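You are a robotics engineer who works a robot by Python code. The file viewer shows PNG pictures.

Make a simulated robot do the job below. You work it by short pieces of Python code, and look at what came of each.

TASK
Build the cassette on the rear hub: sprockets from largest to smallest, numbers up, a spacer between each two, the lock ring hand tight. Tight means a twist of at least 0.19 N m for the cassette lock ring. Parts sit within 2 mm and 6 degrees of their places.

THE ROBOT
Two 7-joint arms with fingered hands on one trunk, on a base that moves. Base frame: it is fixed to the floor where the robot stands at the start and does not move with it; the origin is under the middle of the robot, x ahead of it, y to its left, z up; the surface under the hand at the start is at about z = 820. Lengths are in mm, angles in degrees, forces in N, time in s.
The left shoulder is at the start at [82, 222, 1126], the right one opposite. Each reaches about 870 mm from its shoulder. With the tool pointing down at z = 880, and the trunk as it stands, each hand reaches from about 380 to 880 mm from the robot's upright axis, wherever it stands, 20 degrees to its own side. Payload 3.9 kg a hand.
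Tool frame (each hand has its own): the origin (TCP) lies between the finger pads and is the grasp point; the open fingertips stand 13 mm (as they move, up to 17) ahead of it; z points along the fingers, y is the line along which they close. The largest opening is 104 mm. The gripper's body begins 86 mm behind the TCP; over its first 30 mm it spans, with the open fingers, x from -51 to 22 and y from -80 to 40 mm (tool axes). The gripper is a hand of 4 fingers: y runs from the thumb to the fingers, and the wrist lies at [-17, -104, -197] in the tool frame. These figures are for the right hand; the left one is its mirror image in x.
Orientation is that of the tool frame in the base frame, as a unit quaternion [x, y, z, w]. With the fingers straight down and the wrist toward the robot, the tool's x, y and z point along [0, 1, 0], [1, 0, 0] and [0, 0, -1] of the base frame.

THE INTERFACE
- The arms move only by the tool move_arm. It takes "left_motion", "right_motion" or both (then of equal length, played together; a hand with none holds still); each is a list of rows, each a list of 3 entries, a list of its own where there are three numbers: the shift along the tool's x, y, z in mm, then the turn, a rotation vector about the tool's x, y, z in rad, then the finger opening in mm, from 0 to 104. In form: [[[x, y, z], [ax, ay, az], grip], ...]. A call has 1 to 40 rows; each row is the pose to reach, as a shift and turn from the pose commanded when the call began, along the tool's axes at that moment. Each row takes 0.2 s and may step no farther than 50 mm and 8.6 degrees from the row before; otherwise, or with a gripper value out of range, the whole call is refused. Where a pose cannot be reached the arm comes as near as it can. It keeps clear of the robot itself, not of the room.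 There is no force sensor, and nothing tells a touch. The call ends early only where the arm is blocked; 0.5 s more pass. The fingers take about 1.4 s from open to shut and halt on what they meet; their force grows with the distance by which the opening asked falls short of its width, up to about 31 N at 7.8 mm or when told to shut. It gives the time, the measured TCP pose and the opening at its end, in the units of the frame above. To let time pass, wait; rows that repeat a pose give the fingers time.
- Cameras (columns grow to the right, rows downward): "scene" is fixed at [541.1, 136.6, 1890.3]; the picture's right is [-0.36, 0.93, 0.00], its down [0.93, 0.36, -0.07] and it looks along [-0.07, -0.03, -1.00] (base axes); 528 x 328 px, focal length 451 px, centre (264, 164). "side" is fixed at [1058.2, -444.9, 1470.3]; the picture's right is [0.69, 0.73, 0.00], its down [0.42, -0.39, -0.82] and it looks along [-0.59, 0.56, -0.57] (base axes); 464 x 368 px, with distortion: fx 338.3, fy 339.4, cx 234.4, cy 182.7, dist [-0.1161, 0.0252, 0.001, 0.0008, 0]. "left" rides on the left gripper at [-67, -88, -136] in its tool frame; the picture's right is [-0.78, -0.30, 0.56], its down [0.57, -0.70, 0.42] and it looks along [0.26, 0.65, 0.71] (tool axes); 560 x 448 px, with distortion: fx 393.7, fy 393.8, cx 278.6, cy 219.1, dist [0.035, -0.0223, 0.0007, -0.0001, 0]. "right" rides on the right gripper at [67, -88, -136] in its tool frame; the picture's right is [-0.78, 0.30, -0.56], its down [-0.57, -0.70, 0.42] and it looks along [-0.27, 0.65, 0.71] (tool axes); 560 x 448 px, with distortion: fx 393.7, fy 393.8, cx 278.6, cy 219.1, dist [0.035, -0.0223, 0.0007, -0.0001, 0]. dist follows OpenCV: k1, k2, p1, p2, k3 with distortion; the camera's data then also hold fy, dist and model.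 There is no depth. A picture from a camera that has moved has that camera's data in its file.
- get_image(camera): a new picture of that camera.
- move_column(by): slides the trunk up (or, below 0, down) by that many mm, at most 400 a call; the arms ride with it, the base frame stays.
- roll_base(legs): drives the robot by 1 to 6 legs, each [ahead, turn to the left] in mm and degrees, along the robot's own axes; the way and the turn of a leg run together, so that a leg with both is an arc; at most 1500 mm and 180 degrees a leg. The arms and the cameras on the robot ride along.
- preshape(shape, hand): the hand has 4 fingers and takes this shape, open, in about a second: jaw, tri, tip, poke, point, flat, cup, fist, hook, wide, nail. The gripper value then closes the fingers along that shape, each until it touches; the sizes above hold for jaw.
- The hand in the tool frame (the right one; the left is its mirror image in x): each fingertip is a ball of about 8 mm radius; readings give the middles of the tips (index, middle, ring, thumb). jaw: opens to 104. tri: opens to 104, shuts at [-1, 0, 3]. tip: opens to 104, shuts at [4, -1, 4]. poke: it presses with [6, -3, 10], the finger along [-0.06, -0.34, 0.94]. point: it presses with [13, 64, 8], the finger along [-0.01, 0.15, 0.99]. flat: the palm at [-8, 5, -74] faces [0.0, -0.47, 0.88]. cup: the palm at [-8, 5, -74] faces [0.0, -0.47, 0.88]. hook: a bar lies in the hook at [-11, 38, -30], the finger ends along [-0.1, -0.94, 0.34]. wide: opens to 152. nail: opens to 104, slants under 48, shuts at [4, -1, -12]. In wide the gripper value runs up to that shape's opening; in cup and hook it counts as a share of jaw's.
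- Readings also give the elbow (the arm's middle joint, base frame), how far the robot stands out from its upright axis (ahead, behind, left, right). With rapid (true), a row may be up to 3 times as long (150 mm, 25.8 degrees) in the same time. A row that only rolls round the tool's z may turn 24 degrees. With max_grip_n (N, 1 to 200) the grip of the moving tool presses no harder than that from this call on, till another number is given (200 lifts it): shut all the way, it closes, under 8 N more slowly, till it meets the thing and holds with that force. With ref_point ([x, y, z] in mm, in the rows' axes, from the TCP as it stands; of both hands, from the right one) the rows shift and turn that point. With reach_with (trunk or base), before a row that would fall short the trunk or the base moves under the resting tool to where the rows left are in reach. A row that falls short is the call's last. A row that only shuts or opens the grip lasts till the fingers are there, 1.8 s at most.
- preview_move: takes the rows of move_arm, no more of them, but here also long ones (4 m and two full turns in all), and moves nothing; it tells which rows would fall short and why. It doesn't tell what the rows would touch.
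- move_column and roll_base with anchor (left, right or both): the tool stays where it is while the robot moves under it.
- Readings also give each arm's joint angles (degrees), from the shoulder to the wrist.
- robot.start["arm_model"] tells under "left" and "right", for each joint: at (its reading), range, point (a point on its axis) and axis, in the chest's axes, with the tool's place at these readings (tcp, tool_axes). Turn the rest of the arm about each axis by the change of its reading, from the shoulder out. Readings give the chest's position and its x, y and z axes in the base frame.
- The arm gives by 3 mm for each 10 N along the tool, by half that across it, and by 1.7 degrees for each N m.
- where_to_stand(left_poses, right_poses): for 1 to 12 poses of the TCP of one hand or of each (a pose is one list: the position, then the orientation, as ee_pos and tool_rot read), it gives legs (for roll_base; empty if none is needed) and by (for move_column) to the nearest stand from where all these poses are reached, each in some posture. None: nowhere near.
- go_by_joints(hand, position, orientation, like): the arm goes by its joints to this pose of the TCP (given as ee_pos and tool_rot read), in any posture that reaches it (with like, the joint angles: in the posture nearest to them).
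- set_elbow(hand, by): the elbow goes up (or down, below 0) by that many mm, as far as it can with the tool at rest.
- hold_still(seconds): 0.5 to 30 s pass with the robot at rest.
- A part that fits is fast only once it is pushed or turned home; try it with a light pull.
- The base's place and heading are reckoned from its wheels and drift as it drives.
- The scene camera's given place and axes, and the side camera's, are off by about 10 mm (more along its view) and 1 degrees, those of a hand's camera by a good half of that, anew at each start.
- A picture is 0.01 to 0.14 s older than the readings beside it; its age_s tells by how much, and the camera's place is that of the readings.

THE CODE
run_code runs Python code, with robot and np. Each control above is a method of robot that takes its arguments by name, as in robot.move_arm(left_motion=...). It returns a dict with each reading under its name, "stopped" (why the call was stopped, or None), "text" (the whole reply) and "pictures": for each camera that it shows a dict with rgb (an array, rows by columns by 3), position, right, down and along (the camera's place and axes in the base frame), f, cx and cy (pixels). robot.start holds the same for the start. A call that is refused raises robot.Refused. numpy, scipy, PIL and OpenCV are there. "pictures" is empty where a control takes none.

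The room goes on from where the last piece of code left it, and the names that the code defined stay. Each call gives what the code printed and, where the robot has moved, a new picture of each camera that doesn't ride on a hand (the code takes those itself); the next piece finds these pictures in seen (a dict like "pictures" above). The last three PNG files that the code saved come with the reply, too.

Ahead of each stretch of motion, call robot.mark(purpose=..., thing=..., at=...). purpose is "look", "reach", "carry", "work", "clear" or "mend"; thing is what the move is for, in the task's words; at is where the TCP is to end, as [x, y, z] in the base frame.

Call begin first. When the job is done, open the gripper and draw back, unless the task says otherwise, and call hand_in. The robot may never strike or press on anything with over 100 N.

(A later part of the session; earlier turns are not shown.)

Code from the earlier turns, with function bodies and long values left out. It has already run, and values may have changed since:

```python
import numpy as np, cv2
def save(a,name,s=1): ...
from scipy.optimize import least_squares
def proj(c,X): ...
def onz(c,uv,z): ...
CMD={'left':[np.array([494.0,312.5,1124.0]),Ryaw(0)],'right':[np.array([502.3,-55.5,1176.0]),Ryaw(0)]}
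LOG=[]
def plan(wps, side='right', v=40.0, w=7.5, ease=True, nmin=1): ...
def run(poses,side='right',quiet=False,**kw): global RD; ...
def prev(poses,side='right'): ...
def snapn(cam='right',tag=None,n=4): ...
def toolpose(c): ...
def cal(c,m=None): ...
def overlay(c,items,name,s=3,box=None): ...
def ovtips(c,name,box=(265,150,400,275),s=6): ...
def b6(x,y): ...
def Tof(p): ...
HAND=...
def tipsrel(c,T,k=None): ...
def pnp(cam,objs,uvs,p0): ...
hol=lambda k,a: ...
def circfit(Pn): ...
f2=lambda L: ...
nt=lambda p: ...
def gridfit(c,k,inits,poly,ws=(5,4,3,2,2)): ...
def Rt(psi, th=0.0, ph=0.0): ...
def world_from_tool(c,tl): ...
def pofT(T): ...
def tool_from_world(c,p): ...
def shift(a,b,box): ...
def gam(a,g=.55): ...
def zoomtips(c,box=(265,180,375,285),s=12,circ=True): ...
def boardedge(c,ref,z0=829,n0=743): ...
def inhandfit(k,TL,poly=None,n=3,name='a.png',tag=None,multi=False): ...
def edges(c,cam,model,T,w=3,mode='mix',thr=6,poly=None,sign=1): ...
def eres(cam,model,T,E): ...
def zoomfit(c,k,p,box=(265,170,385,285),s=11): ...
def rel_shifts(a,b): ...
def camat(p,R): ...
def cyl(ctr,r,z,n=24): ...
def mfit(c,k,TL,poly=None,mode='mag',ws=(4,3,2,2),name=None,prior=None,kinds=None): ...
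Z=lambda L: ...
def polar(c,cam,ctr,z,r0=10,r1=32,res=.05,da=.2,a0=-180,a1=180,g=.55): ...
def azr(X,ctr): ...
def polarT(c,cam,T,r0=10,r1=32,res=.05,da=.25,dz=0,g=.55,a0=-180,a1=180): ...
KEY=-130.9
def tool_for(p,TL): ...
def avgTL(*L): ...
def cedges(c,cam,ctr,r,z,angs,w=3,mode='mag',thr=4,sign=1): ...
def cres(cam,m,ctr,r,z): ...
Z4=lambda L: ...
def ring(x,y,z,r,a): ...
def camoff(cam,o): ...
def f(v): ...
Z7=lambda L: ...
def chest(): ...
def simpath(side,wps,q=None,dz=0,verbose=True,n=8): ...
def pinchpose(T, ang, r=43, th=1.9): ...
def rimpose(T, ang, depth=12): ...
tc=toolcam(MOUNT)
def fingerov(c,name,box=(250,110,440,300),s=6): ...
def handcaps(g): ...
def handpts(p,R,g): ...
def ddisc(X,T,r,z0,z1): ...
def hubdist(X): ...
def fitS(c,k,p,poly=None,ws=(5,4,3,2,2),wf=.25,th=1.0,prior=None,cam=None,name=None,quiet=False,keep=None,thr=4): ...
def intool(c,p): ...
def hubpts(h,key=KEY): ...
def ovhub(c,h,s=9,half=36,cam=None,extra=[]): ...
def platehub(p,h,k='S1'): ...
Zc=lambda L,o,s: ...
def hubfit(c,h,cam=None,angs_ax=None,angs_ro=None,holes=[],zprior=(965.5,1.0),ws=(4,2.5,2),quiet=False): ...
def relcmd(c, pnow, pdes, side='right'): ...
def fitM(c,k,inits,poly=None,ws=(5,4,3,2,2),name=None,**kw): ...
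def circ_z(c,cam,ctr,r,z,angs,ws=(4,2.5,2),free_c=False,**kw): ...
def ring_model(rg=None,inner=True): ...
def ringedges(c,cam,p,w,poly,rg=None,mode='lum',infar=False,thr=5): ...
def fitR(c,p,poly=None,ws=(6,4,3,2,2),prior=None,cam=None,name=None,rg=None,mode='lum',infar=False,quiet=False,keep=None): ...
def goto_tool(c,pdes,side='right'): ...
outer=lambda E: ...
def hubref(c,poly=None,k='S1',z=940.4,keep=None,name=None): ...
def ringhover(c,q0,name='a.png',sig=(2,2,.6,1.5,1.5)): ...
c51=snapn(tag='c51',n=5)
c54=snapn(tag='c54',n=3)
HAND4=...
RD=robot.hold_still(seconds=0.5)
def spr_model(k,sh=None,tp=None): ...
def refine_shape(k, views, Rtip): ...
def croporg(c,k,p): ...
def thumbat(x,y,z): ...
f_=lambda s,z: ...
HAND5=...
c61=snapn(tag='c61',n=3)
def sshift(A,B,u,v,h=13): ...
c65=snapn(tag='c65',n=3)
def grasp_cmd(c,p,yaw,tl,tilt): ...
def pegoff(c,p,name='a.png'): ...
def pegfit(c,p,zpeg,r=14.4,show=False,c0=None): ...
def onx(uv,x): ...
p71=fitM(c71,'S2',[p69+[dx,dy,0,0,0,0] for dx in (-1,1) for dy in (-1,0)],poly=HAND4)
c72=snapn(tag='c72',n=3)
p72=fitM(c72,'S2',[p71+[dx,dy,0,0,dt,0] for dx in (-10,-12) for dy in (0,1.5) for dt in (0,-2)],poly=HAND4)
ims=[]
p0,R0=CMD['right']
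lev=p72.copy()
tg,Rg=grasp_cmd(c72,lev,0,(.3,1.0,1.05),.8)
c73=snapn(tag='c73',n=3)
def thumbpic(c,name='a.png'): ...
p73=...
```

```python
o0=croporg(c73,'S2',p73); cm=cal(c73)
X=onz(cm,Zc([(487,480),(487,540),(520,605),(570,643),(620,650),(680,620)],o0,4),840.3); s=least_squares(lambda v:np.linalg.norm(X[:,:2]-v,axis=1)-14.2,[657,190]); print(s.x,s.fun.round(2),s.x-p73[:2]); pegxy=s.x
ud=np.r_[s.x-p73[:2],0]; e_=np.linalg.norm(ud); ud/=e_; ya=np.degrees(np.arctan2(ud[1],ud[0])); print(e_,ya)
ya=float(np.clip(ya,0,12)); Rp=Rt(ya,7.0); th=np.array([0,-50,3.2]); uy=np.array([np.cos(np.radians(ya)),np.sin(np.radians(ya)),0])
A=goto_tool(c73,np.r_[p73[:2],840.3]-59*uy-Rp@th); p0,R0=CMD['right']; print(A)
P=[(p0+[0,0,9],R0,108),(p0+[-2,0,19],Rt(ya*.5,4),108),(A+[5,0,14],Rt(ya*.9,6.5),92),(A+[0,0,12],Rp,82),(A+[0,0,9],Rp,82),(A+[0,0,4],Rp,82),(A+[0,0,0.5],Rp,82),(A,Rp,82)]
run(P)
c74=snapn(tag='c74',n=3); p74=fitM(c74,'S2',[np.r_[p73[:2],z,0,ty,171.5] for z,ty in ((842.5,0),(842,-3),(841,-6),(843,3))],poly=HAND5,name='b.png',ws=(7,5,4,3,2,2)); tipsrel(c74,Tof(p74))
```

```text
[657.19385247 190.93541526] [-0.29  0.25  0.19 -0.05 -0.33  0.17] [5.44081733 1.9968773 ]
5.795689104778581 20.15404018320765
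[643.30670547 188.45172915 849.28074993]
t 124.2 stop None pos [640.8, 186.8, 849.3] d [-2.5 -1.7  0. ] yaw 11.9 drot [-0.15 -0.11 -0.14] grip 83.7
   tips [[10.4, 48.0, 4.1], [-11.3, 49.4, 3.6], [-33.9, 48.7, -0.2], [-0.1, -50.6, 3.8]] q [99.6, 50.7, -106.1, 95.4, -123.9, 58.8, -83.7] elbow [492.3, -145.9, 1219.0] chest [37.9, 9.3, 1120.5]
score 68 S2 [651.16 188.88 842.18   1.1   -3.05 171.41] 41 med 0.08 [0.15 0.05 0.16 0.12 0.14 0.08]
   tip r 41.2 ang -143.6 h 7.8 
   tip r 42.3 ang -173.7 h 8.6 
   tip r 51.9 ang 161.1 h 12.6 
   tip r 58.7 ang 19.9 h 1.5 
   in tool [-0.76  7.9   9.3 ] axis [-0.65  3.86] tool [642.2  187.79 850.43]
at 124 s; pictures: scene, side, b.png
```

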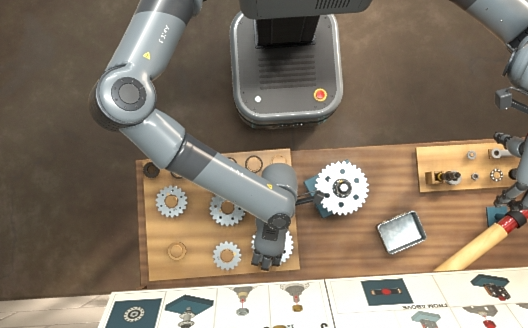

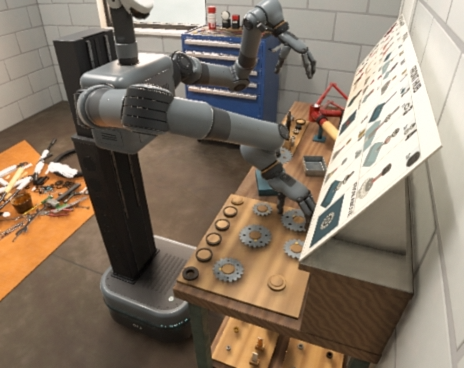

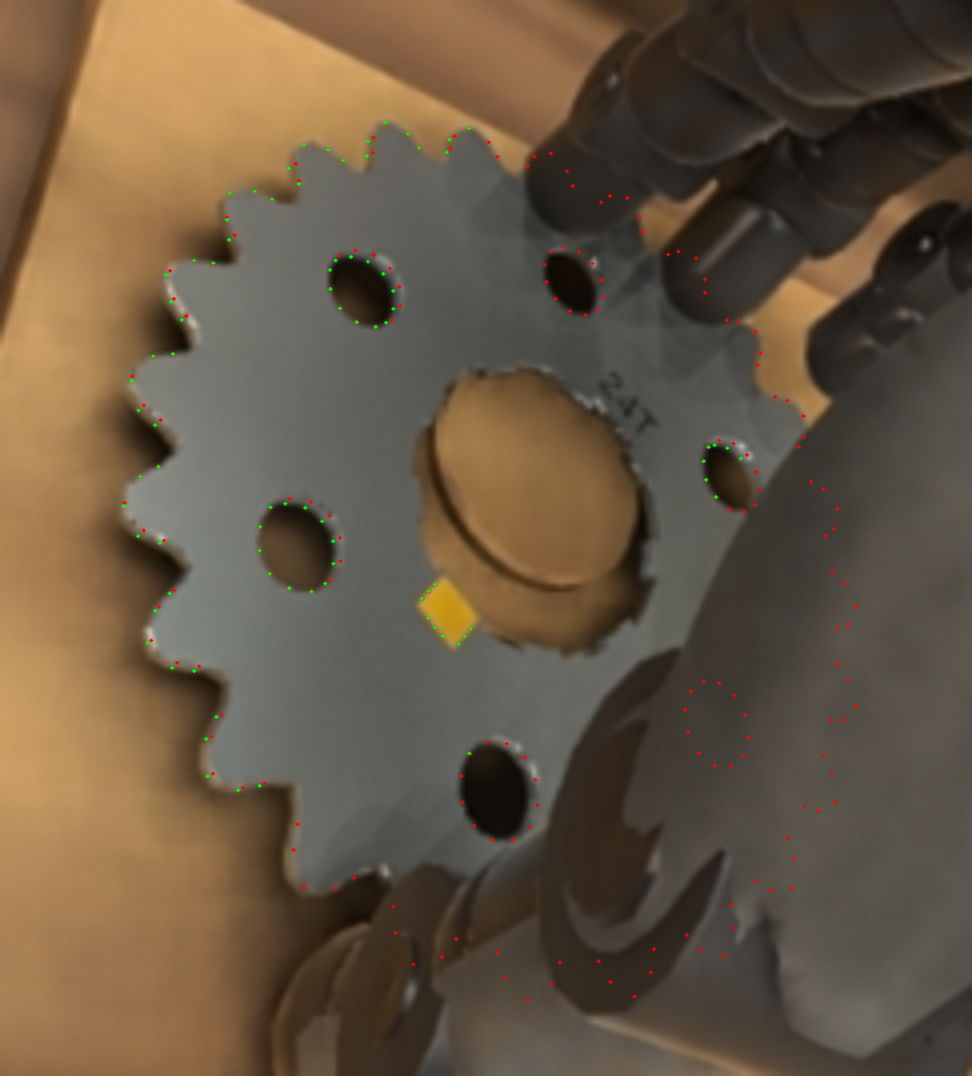

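```python
p0,R0=CMD['right']; dz=np.array([0,0,-1.4])
run([(p0+dz+ud*s,R0,82) for s in (1.5,5,7.5,8.1)],quiet=True)
p1=p0+dz+ud*8.1
run([(p1-ud*2+[0,0,1.5],R0,82),(p1-ud*2+[0,0,2.5],R0,108)])
c75=snapn(tag='c75',n=3); p75=fitM(c75,'S2',[np.r_[pegxy+[dx,0],z,0,ty,171.5] for dx,z,ty in ((0,839.7,0),(-1.5,839.7,0),(1.5,839.7,0),(-3,841,-4))],poly=HAND4,name='b.png',ws=(7,5,4,3,2,2)); tipsrel(c75,Tof(p75)); print(pegfit(c75,p75,p75[2]+.4))
```

```text
t 126.1 stop None pos [647.0, 190.0, 850.9] d [-2.  -0.6  0.5] yaw 11.9 drot [-0.23 -0.04 -0.14] grip 108.2
   tips [[13.0, 60.8, 1.5], [-10.9, 60.4, 2.8], [-35.3, 61.1, 0.3], [0.5, -60.6, 0.5]] q [99.3, 50.3, -106.0, 94.0, -123.4, 58.2, -84.7] elbow [494.4, -140.9, 1215.0] chest [38.1, 9.4, 1120.5]
score 89 S2 [657.48 190.35 839.85   0.18  -0.1  171.04] 64 med 0.09 [0.13 0.04 0.15 0.09 0.08 0.05]
   tip r 53.0 ang -143.7 h 16.5 
   tip r 51.7 ang -170.0 h 15.3 
   tip r 61.5 ang 167.1 h 18.0 
   tip r 69.6 ang 19.6 h 2.8 
   in tool [-1.03  8.14 11.74] axis [-0.32  6.94] tool [647.94 189.43 850.5 ]
[0.25 0.1 ]
at 126 s; pictures: scene, side, b.png
```

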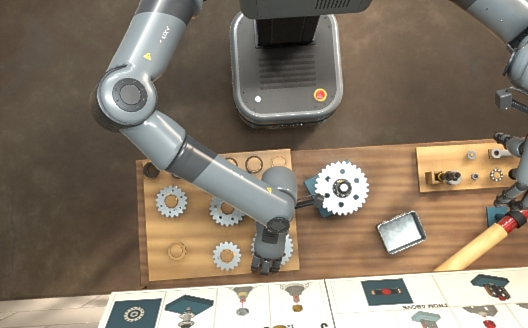

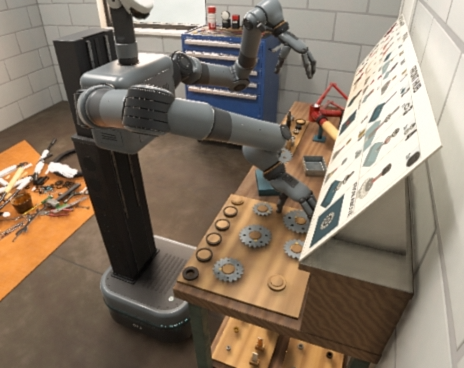

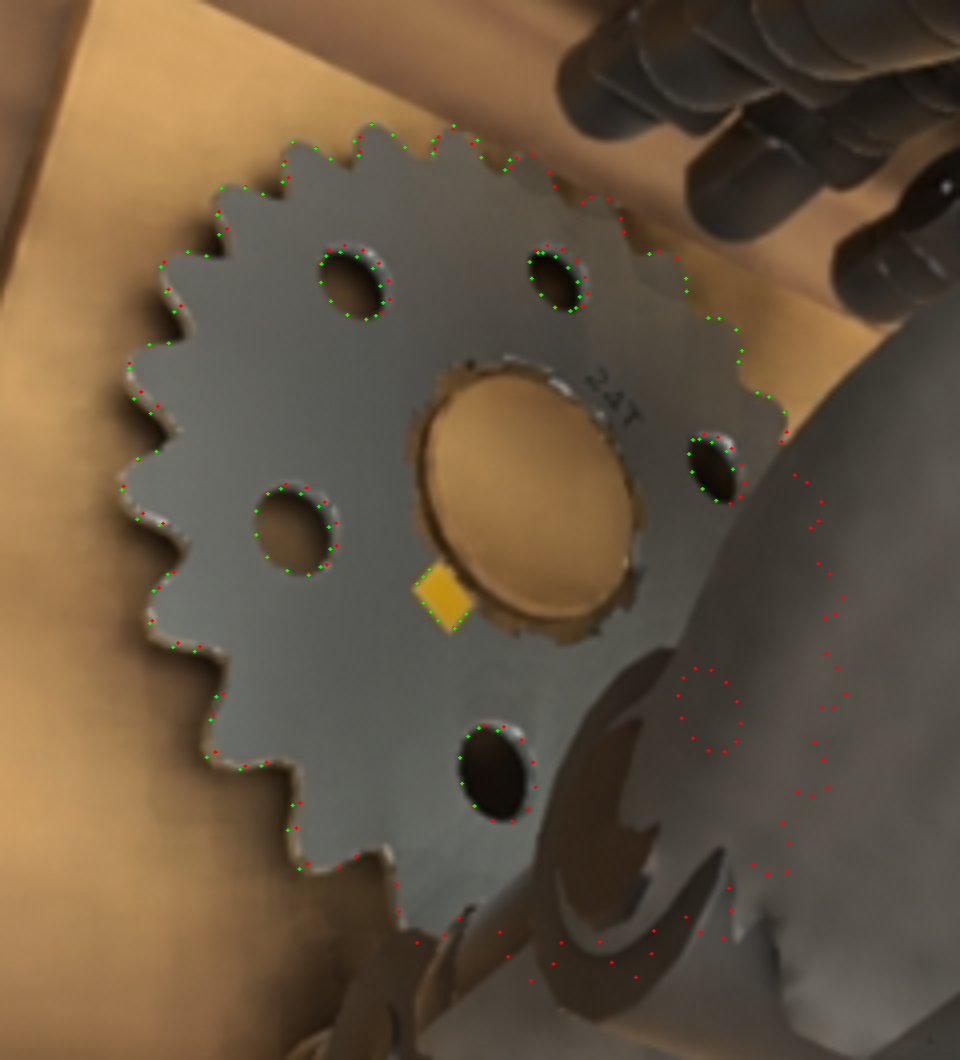

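```python
robot.mark(purpose="reach",thing="24T sprocket",at=[657,190,841])
tg,Rg=grasp_cmd(c75,p75,5,(.3,1.0,1.05),.8); p0,R0=CMD['right']; print(tg)
run([(p0*.3+tg*.7+[0,0,6],Rt(8,4),108),(tg+[0,0,4.5],Rt(5.5,1.5),108),(tg+[0,0,1],Rg,108),(tg,Rg,108)])
c76=snapn(tag='c76',n=3); p76=fitS(c76,'S2',p75,poly=HAND4); tipsrel(c76,Tof(p76)); print(pegfit(c76,p76,p76[2]+.4)); thumbpic(c76);
```

```text
[657.58599148 191.08654197 840.77117899]
t 127.3 stop None pos [655.8, 189.7, 840.5] d [-1.8 -1.4 -0.3] yaw 5.1 drot [ 0.21 -0.08  0.11] grip 108.3
   tips [[13.0, 60.8, 1.5], [-10.8, 61.3, 3.1], [-35.3, 61.1, 0.3], [0.0, -62.9, 0.0]] q [97.0, 48.0, -104.3, 86.0, -114.4, 59.9, -88.7] elbow [496.6, -133.0, 1204.5] chest [38.1, 9.3, 1120.5]
S2 [658.28 189.62 839.09   0.23  -0.04 171.14] 50 med 0.07 [0.1  0.05 0.14 0.11 0.11 0.06]
   tip r 60.8 ang -154.3 h 0.6 
   tip r 61.1 ang -176.8 h -1.0 
   tip r 69.8 ang 163.0 h 1.8 
   tip r 64.2 ang 14.5 h 0.4 
   in tool [0.59 1.26 1.27] axis [0.04 0.81] tool [657.06 188.91 840.34]
[ 0.25 -0.2 ]
at 127 s; pictures: scene, side, a.png
```

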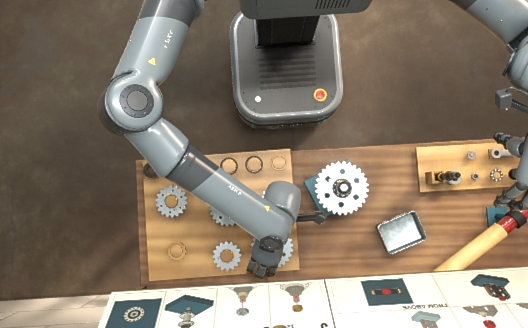

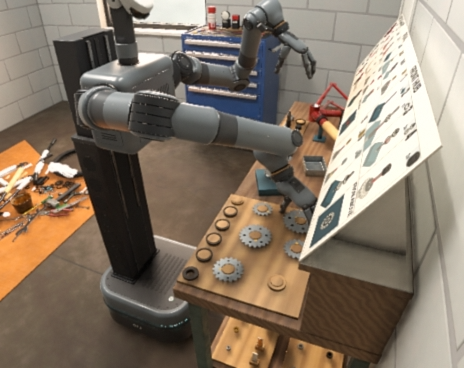

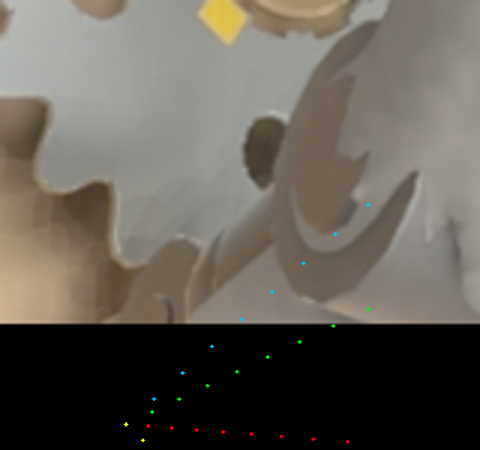

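```python
import inspect
sc=snapn('scene',None,3); sd=snapn('side',None,3); c77=snapn('right',None,3)
print(sc.keys())
save(sc['rgb'],'a.png',2); save(sd['rgb'],'b.png',2); save(gam(c77['rgb']) if False else c77['rgb'],'c.png',2)
print(RD['right_fingertips'],RD['right_grip_width'],RD['right_ee_pos'])
print(len(LOG)); print(type(LOG[-1])); print(str(LOG[-1])[:600])
```

```text
dict_keys(['position', 'right', 'down', 'along', 'f', 'cx', 'cy', 'age_s', 'rgb', 'rd', 'cam', 'tag', 'cmd', 'img'])
[[13.0, 60.8, 1.5], [-10.8, 61.3, 3.1], [-35.3, 61.1, 0.3], [0.0, -62.9, 0.0]] 108.3 [655.8, 189.7, 840.5]
111
<class 'dict'>
{'position': array([560.6, 247.4, 976.2]), 'right': array([ 0.3558, -0.7494,  0.5585]), 'down': array([-0.6418, -0.6303, -0.4369]), 'along': array([ 0.6794, -0.203 , -0.7052]), 'f': 393.7, 'cx': 278.6, 'cy': 219.1, 'fy': 393.8, 'dist': array([ 0.035 , -0.0223,  0.0007, -0.0001,  0.    ]), 'model': 'radial', 'age_s': 0.085, 'rgb': array([[[124,  87,  62],
        [123,  87,  61],
        [125,  89,  63],
        ...,
        [103,  90,  74],
        [103,  89,  74],
        [103,  89,  73]],

       [[124,  88,  63],
        [124,  88,  62],
        [123,  88,  62],
        ...,
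        [103,
at 127 s; pictures: a.png, b.png, c.png
```

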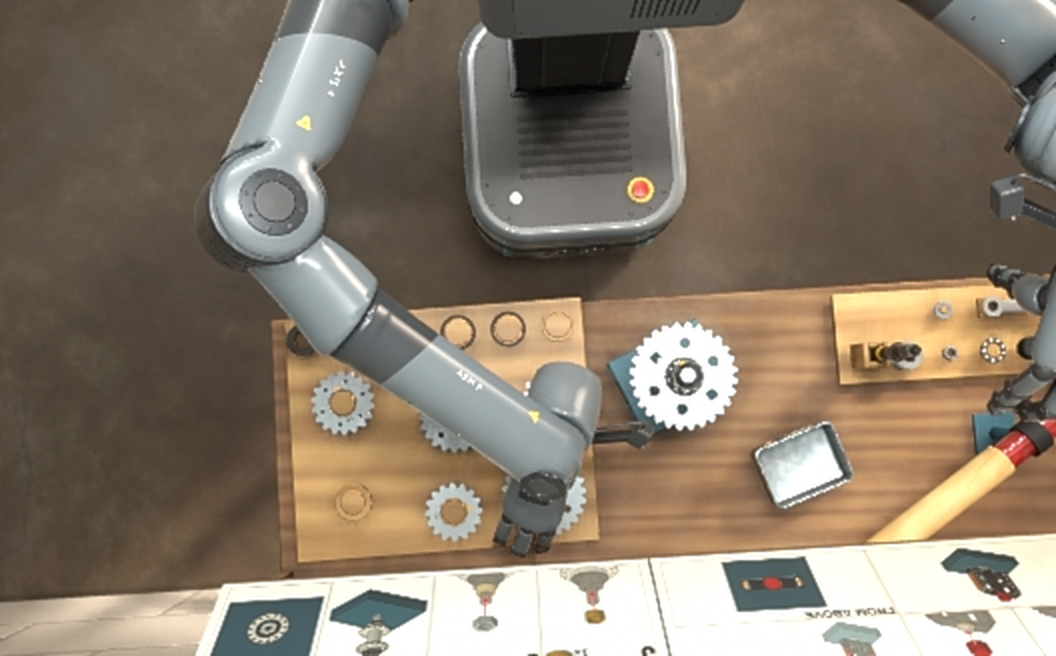

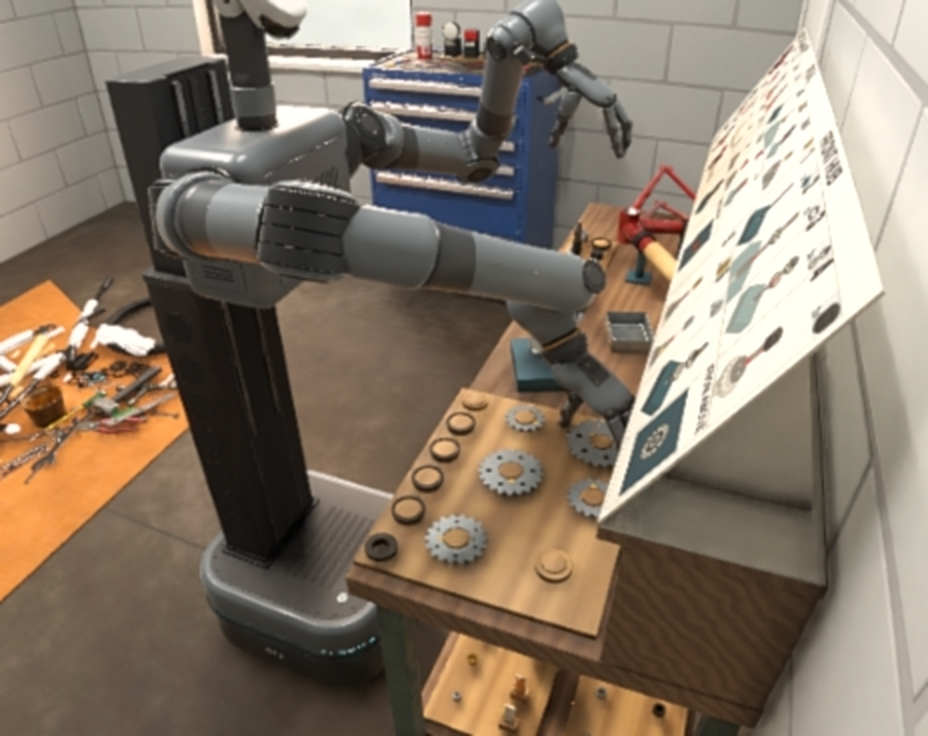

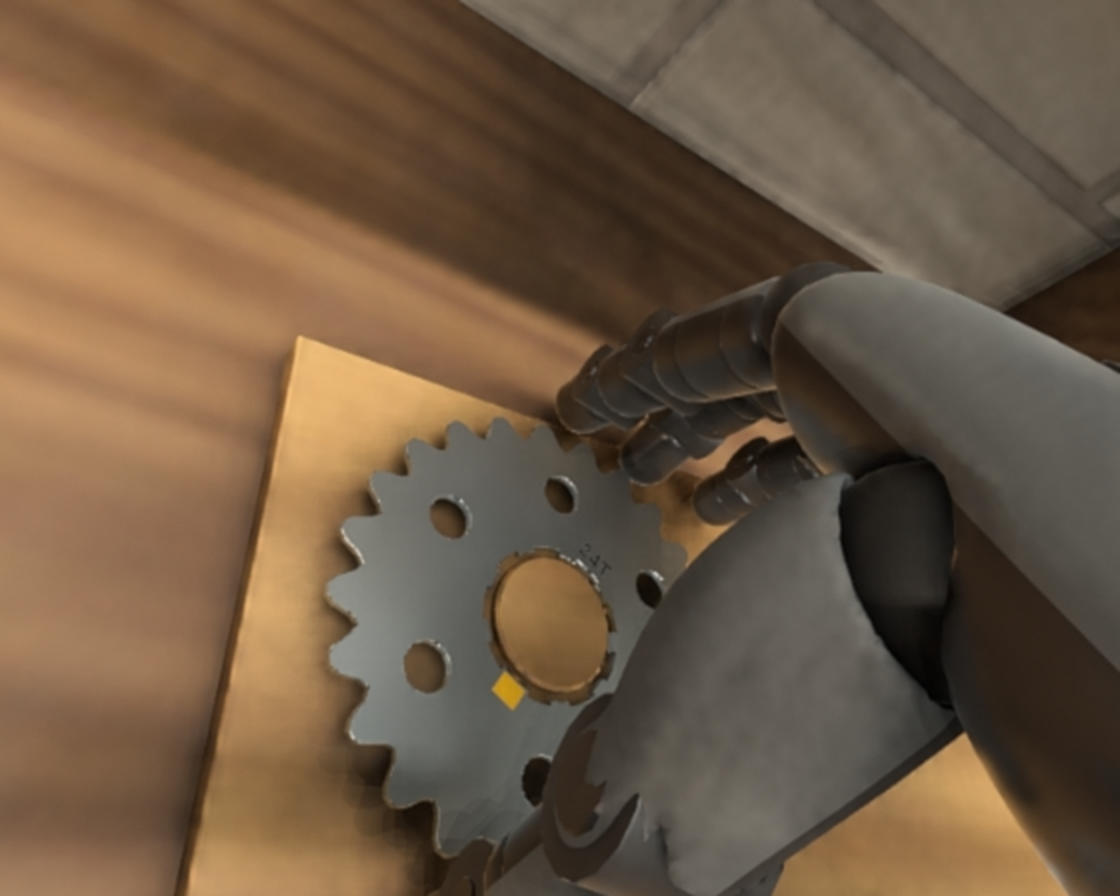

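```python
import time
t0=time.time(); r=fitS(c77,'S2',p76,poly=HAND4,ws=(5,3,2),quiet=True); print(time.time()-t0, r)
t0=time.time(); r1=snapn('right',None,1); print('snap',time.time()-t0)
print(intool(c77,r if not isinstance(r,tuple) else r[0]))
pos0,R0=CMD['right']
import dis
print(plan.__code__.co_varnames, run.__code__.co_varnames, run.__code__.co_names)
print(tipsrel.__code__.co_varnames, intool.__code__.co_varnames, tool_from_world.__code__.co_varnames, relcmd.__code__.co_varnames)
P=plan([(pos0+[0,0,8],R0,88)],v=6)
print(len(P),P[0])
```

```text
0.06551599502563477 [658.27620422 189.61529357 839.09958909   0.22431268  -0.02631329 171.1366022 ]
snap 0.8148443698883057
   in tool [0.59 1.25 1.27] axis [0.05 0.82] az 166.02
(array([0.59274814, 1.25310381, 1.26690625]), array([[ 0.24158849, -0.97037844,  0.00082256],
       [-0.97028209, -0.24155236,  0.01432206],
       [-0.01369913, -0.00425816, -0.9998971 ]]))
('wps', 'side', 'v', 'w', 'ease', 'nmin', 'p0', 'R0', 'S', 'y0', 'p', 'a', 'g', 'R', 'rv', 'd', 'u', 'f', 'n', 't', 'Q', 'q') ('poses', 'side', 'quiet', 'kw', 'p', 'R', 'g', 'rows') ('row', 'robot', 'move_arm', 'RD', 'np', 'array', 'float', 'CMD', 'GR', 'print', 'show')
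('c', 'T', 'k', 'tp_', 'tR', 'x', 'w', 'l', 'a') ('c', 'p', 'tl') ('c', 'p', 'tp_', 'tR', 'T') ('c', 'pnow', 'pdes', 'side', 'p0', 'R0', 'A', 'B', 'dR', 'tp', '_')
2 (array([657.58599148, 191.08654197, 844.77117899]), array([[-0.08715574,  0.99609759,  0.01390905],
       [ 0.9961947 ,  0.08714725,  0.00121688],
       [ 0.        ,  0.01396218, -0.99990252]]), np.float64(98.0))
at 127 s; pictures: none, as the robot has not moved
```

```python
pos0,R0=CMD['right']
robot.mark(purpose="reach",thing="24T sprocket",at=[658.8,191.2,840.7])
p1=pos0+R0[:,1]*1.2+np.array([0,0,-0.1])
run([(p1,R0,100),(p1,R0,88),(p1,R0,88),(p1,R0,88)],max_grip_n=2.5)
c78=snapn('right','c78',2)
p78=fitS(c78,'S2',p76,poly=HAND4,name='a.png')
T78=intool(c78,p78)
print(tipsrel(c78,T78,'S2'))
print(pegfit(c78,p78,p78[2]+.4))
thumbpic(c78,'b.png')
print(c78['rd']['time_s'],RD['time_s'])
```

```text
t 128.9 stop None pos [656.9, 189.4, 841.0] d [-1.9 -1.8  0.3] yaw 5.1 drot [ 0.21 -0.08  0.11] grip 93.4
   tips [[12.0, 55.4, 4.0], [-10.5, 56.0, 4.1], [-33.9, 49.3, -0.4], [0.2, -56.2, 3.0]] q [96.9, 47.9, -104.3, 85.7, -114.2, 59.8, -88.9] elbow [496.6, -133.0, 1204.5] chest [37.8, 9.3, 1120.5]
S2 [657.14 190.23 838.85   0.03  -0.33 171.26] 50 med 0.08 [0.09 0.05 0.14 0.11 0.12 0.06]
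   in tool [0.07 0.57 1.9 ] axis [0.28 0.6 ] az 166.12
   tip r 746.4 ang -92.9 h -830.1 frac 0.31
   tip r 742.8 ang -91.2 h -830.1 frac 0.42
   tip r 732.5 ang -89.5 h -834.6 frac 0.53
   tip r 634.8 ang -93.9 h -830.0 frac 0.24
   in tool [-134.14 -684.42  827.11] axis [ 0.29 -0.6 ] tool [656.55 190.1  840.73]
None
[ 0.25 -0.2 ]
128.9 128.9
at 129 s; pictures: scene, side, a.png, b.png
```

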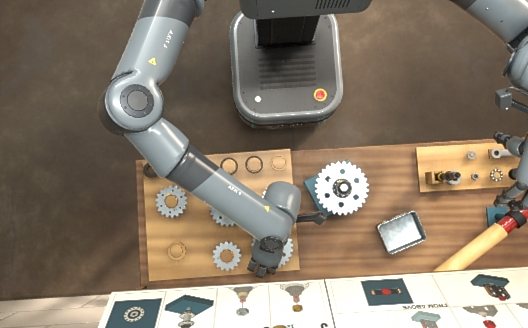

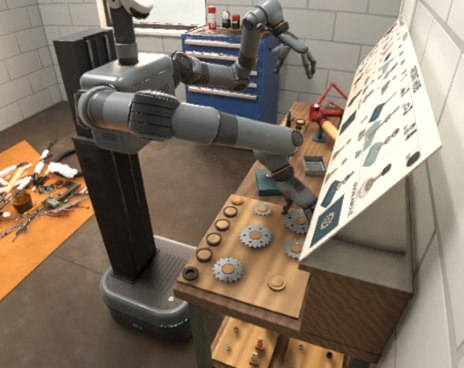

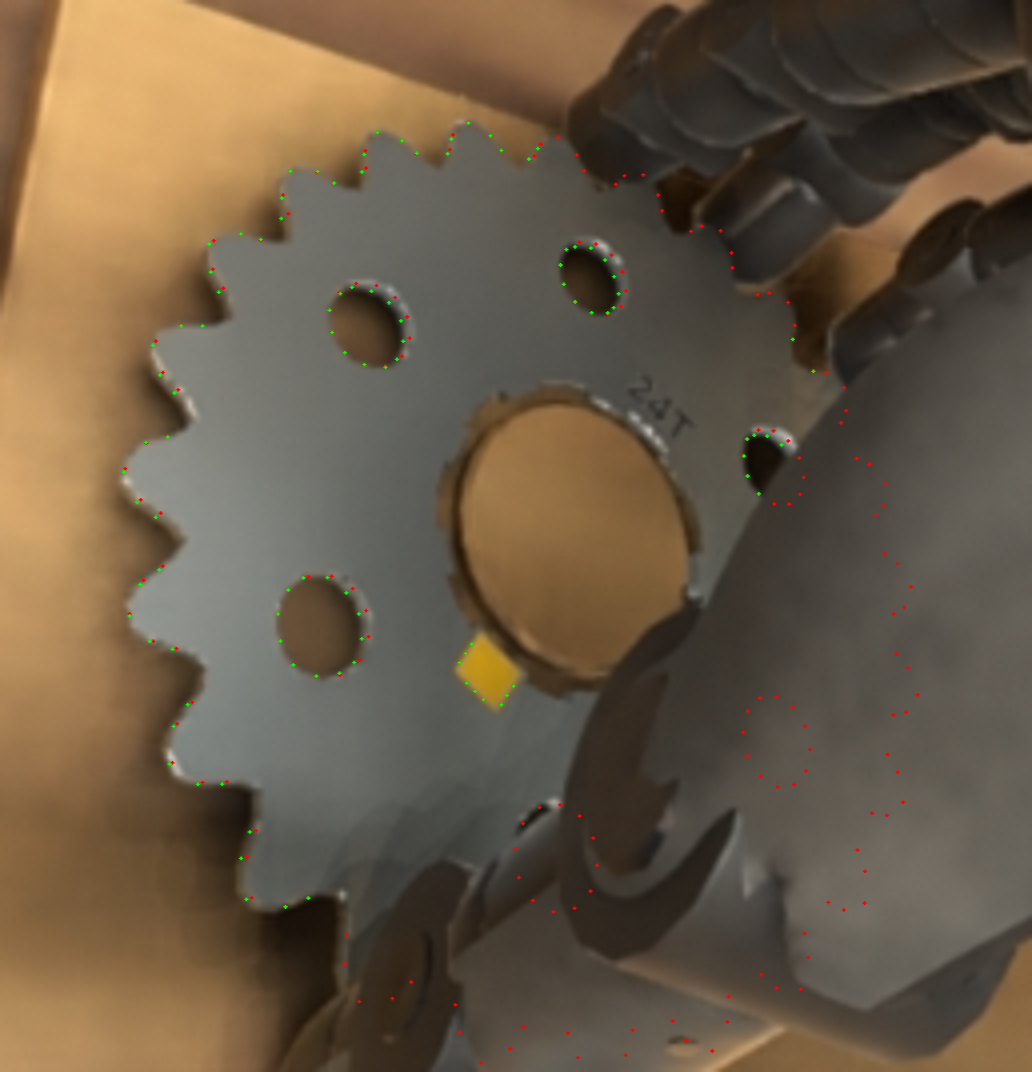

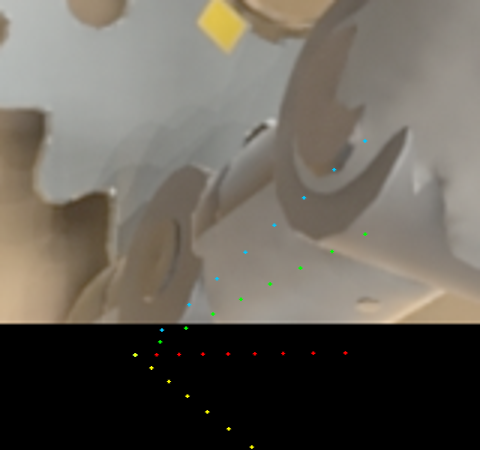

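```python
tipsrel(c78,Tof(p78),'S2')
TL=tool_from_world(c78,p78); print(TL)
pdes=np.array([470.5,279.0,966.4,0,0,KEY])
tf=tool_for(pdes,TL); print(tf)
def yawof(R): return np.degrees(np.arctan2(R[1,1],R[0,1]))
print(yawof(tf[1]))
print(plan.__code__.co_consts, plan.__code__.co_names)
pos0,R0=CMD['right']
def carry24(pf,Rf,g=88):
    return [(np.array([618,207,872.]),Rt(15,0.8),g),(np.array([577,228,948.]),Rt(36,0.8),g),(np.array([532,250,979.]),Rt(52,0.8),g),(pf+[8,-4,8],Rt(yawof(Rf)-1,0.8),g),(pf+[0,0,4],Rf,g)]
P=plan(carry24(tf[0],tf[1]),v=45,w=8)
print(len(P))
for p,R,g in P:
    X=handpts(p,R,95)
    n=0.905*X[:,0]+0.424*X[:,1]
    dz=np.maximum(0,1005-X[:,2]); dn=np.maximum(0,722-n)
    print(p.round(1),round(yawof(R),1),'shelf',np.hypot(dz,dn).min().round(0),'hubdist',np.hypot(*(p[:2]-[470.5,279])).round(0))
prev(P)
```

```text
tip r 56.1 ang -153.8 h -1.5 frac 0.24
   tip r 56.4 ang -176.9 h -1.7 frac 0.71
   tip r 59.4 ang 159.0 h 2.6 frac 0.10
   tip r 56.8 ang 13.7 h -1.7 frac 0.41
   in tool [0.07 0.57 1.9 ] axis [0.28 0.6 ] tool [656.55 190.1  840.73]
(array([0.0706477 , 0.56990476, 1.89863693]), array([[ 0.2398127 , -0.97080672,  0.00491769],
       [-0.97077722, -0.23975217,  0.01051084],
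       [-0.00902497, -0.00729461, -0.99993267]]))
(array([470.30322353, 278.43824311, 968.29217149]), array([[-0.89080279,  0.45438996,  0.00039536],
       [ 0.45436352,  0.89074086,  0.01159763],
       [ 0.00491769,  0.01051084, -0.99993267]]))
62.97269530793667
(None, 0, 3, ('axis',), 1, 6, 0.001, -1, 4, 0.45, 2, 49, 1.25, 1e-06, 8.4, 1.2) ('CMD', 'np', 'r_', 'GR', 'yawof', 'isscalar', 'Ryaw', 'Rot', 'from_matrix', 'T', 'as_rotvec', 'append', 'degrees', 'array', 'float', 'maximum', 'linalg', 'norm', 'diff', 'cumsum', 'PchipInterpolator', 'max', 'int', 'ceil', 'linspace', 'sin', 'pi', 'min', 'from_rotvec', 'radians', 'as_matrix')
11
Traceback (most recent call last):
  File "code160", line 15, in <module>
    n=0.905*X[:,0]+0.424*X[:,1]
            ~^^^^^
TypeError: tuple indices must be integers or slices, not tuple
at 129 s; pictures: none, as the robot has not moved
```

```python
hp=handpts(pos0,R0,95); print([np.shape(a) for a in hp])
def shelfgap(p,R,g):
    X,rr=handpts(p,R,g)[:2]
    n=0.905*X[:,0]+0.424*X[:,1]
    dz=np.maximum(0,1005-X[:,2]); dn=np.maximum(0,722-n)
    return (np.hypot(dz,dn)-rr).min()
for p,R,g in P:
    print(p.round(1),round(yawof(R),1),'shelf',round(shelfgap(p,R,95)),'hubdist',np.hypot(*(p[:2]-[470.5,279])).round(0))
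prev(P)
```

```text
[(90, 3), (90,)]
[644.3 196.6 850. ] 8.1 shelf 56 hubdist 192.0
[628.2 202.7 861.9] 11.9 shelf 51 hubdist 175.0
[612.9 209.3 878.8] 17.0 shelf 42 hubdist 159.0
[600.  215.8 903.5] 23.3 shelf 37 hubdist 144.0
[587.6 222.5 932. ] 30.7 shelf 35 hubdist 130.0
[571.1 230.9 954.5] 38.5 shelf 38 hubdist 111.0
[551.9 240.4 972.5] 46.0 shelf 48 hubdist 90.0
[530.9 250.5 979. ] 52.3 shelf 62 hubdist 67.0
[506.1 261.7 978.4] 57.5 shelf 79 hubdist 40.0
[485.1 271.2 977. ] 61.0 shelf 94 hubdist 17.0
[470.3 278.4 972.3] 63.0 shelf 105 hubdist 1.0
at 129 s; pictures: scene, side
```

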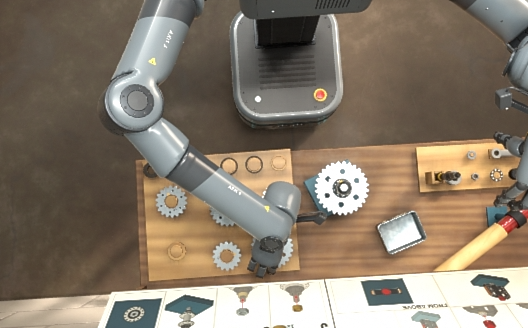

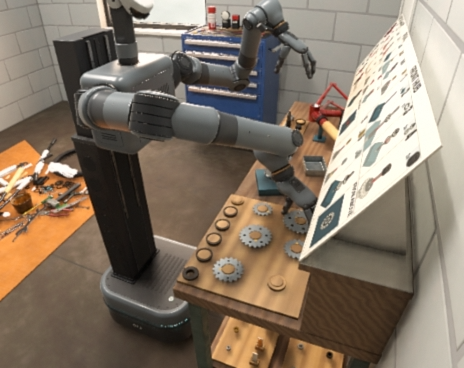

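```python
print(prev(P))
```

```text
every row is in reach
right fingertips at the last pose, as now bent (base frame): [[483.0, 332.0, 969.0], [504.0, 322.0, 969.0], [521.0, 305.0, 973.0], [443.0, 227.0, 969.0]]
at 129 s; pictures: scene, side
```

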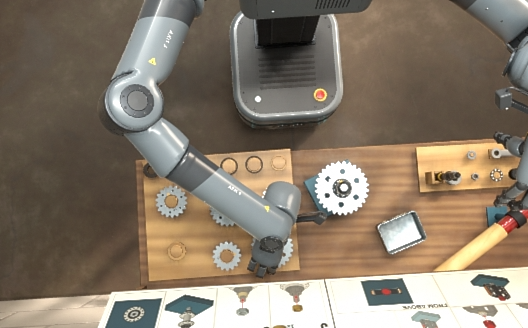

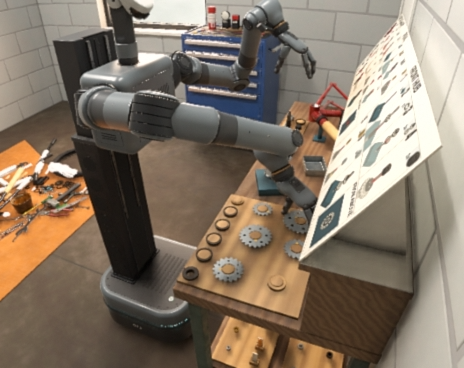

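```python
robot.mark(purpose="carry",thing="24T sprocket",at=[470.6,279.1,968.6])
pos0,R0=CMD['right']
run([(pos0+[0,0,2],R0,88),(pos0+[0,0,6.5],R0,88)])
c79=snapn('right','c79',1)
q=p78.copy(); q[2]+=6
p79=fitS(c79,'S2',q,poly=HAND4,ws=(6,4,3,2),quiet=True)
TL=tool_from_world(c79,p79)
dth=lambda TL: TL[0][2]-np.degrees(TL[1][1,2])*0.988
d0=dth(tool_from_world(c78,p78)); d1=dth(TL)
print(p79.round(2),TL[0].round(2),'thumb depth',d0,d1,'t',c79['rd']['time_s'])
ok=(d1-d0<1.5) and p79[2]-p78[2]>3.8 and RD['right_grip_width']>92 and abs(TL[0][0])<2.5
if ok:
    pf,Rf=tool_for(np.array([470.5,279.0,966.3,0,0,KEY]),TL); pf=pf+[0.3,0.7,0]
    Rf=Rt(yawof(Rf),0.8); pf[2]=968.8
    P=plan(carry24(pf,Rf),v=45,w=8)+[(pf+[0,0,2],Rf,88),(pf,Rf,88)]
    run(P)
    c80=snapn('right','c80',2)
    p80=fitS(c80,'S2',world_from_tool(c80,TL),poly=HAND4,ws=(8,5,3,2,2),name='a.png'); intool(c80,p80)
    save(c80['rgb'],'b.png',2)
else:
    fitS(c79,'S2',p79,poly=HAND4,name='a.png')
```

```text
t 129.7 stop None pos [656.3, 189.5, 847.4] d [-2.5 -1.7  0.2] yaw 5.1 drot [ 0.21 -0.08  0.11] grip 93.0
   tips [[12.0, 55.4, 4.0], [-11.0, 55.4, 3.7], [-33.9, 49.3, -0.4], [0.4, -54.9, 2.7]] q [97.4, 48.4, -104.1, 86.3, -114.0, 60.2, -89.1] elbow [494.1, -134.5, 1207.3] chest [37.9, 9.2, 1120.5]
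[657.47 189.32 843.66   2.17  -1.2  171.2 ] [0.26 0.52 3.2 ] thumb depth 1.3036369741235632 3.5964985897305173 t 129.7
S2 [657.47 189.32 843.66   2.17  -1.2  171.2 ] 50 med 0.08 [0.09 0.05 0.14 0.11 0.12 0.05]
at 130 s; pictures: scene, side, a.png
```

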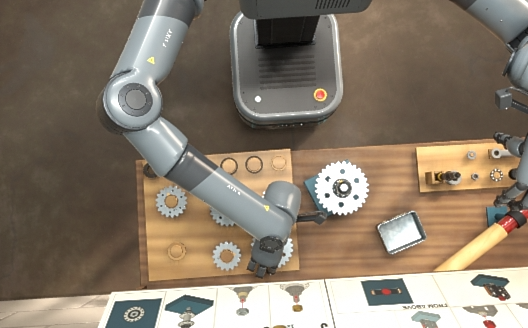

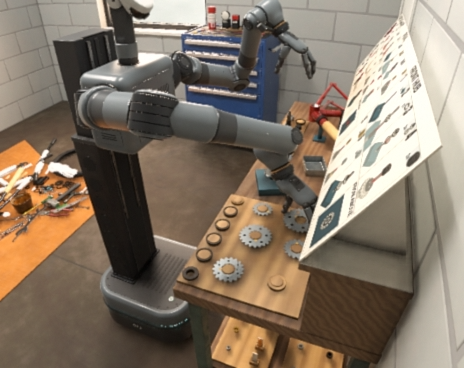

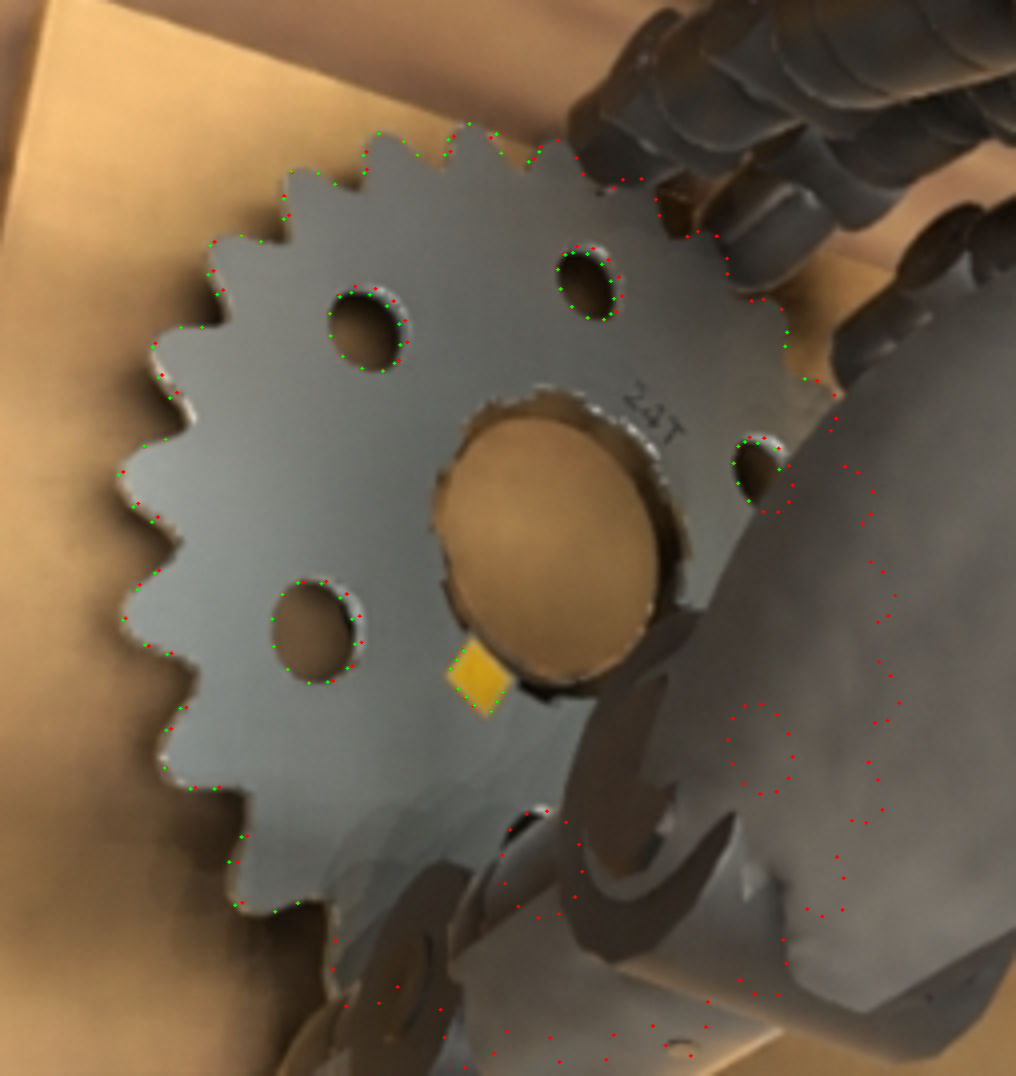

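```python
c80=snapn('right','c80',1)
p80=fitS(c80,'S2',p79,poly=HAND4,ws=(6,4,3,2),name='a.png')
tipsrel(c80,Tof(p80),'S2'); tipsrel(c79,Tof(p79),'S2')
print(c80['rd']['time_s'],c80['age_s'],c79['age_s'],c80['rd']['right_fingertips'])
print(pegfit(c80,p80,p78[2]+.4))
```

```text
S2 [657.48 189.31 843.64   2.18  -1.21 171.2 ] 50 med 0.08 [0.09 0.05 0.14 0.11 0.12 0.05]
   tip r 56.1 ang -154.0 h -1.5 frac 0.23
   tip r 56.0 ang -177.7 h -0.5 frac 0.65
   tip r 59.5 ang 159.0 h 4.3 frac 0.10
   tip r 55.4 ang 13.7 h 0.9 frac 0.41
   in tool [0.25 0.53 3.21] axis [-1.72 -0.41] tool [656.92 188.99 846.85]
   tip r 56.1 ang -154.0 h -1.5 frac 0.23
   tip r 56.0 ang -177.7 h -0.6 frac 0.65
   tip r 59.5 ang 159.0 h 4.3 frac 0.10
   tip r 55.4 ang 13.7 h 0.9 frac 0.42
   in tool [0.26 0.52 3.2 ] axis [-1.71 -0.41] tool [656.92 188.99 846.85]
129.7 0.089 0.089 [[12.0, 55.4, 4.0], [-11.0, 55.4, 3.7], [-33.9, 49.3, -0.4], [0.4, -54.9, 2.7]]
[ 1.75 -0.65]
at 130 s; pictures: a.png
```

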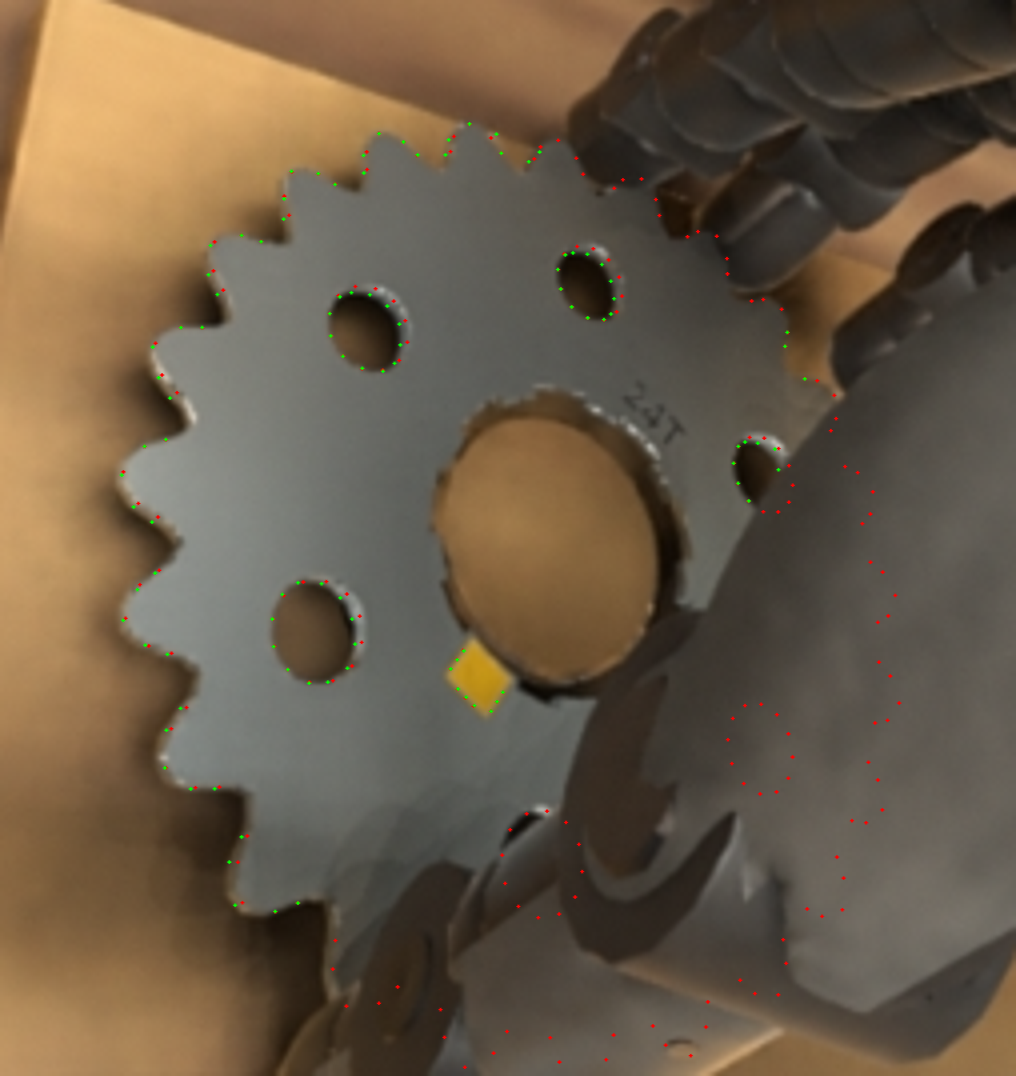

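```python
for i in [43,44,45,46,47,52]:
    c=LOG[i]; tp_,tR=toolpose(c)
    y=yawof(tR)
    inits=[]
    for dz in (-2,-4,-6):
        key0=globals().get('p32',globals().get('p31'))[5] if i<52 else KEY
        inits.append(np.array([tp_[0],tp_[1],tp_[2]+dz+2,0,0,key0]))
    try:
        p=fitM(c,'S1',inits,poly=HAND)
        print(i,c['rd']['time_s'],c['cmd'][0].round(1) if isinstance(c['cmd'],(list,tuple)) else '',np.round(p,2))
        tipsrel(c,Tof(p),'S1')
    except Exception as e: print(i,'err',e)
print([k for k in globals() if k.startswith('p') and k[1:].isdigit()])
```

```text
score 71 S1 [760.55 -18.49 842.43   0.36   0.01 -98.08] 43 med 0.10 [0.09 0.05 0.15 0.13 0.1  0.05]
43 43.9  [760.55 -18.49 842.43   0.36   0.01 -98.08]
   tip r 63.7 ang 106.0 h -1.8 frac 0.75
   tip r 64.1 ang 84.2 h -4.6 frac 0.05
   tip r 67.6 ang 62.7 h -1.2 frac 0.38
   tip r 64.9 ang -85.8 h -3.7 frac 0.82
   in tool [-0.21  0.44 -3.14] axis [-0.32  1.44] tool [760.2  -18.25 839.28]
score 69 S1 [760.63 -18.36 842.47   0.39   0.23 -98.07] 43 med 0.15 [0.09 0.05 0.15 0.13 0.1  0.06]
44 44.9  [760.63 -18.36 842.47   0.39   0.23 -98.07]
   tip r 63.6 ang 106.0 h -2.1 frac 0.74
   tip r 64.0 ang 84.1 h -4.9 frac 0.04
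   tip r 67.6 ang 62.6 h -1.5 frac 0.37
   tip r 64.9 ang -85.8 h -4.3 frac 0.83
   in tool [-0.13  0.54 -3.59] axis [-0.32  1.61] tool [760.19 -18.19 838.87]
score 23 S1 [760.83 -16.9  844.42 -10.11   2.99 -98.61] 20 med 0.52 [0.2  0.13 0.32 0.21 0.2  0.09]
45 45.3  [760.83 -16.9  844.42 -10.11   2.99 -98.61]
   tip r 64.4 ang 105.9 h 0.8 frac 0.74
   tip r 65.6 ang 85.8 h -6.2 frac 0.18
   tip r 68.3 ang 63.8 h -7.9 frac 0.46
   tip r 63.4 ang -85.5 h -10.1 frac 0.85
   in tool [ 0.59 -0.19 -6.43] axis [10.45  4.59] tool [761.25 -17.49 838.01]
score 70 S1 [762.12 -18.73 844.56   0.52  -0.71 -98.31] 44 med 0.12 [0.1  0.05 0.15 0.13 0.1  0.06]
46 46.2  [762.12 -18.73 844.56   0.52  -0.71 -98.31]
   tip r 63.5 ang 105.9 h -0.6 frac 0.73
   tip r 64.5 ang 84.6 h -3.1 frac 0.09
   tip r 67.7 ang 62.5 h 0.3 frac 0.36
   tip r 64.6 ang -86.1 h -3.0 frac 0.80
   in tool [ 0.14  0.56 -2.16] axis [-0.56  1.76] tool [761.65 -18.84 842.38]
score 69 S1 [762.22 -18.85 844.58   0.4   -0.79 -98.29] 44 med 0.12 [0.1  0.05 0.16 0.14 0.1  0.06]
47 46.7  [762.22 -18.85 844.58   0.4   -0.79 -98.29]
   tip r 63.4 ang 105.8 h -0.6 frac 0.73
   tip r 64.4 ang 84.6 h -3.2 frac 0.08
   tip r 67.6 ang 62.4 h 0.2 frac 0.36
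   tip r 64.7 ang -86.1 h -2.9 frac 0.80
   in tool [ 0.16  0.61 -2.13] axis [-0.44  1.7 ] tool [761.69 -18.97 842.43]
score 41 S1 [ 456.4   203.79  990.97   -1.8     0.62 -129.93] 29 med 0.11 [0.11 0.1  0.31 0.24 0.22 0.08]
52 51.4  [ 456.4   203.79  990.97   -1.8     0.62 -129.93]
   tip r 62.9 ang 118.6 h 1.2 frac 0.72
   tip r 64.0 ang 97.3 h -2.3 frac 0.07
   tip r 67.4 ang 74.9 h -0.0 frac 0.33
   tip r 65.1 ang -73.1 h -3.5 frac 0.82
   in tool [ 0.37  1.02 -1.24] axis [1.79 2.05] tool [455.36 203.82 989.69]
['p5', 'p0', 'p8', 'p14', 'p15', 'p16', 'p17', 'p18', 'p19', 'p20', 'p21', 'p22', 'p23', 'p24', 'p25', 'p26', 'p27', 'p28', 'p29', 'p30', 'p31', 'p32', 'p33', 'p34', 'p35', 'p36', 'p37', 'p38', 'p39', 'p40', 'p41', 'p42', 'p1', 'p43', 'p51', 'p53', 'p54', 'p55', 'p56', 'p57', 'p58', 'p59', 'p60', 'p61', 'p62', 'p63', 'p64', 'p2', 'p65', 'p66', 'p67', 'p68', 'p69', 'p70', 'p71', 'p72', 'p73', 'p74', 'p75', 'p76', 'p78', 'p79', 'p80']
at 130 s; pictures: none, as the robot has not moved
```

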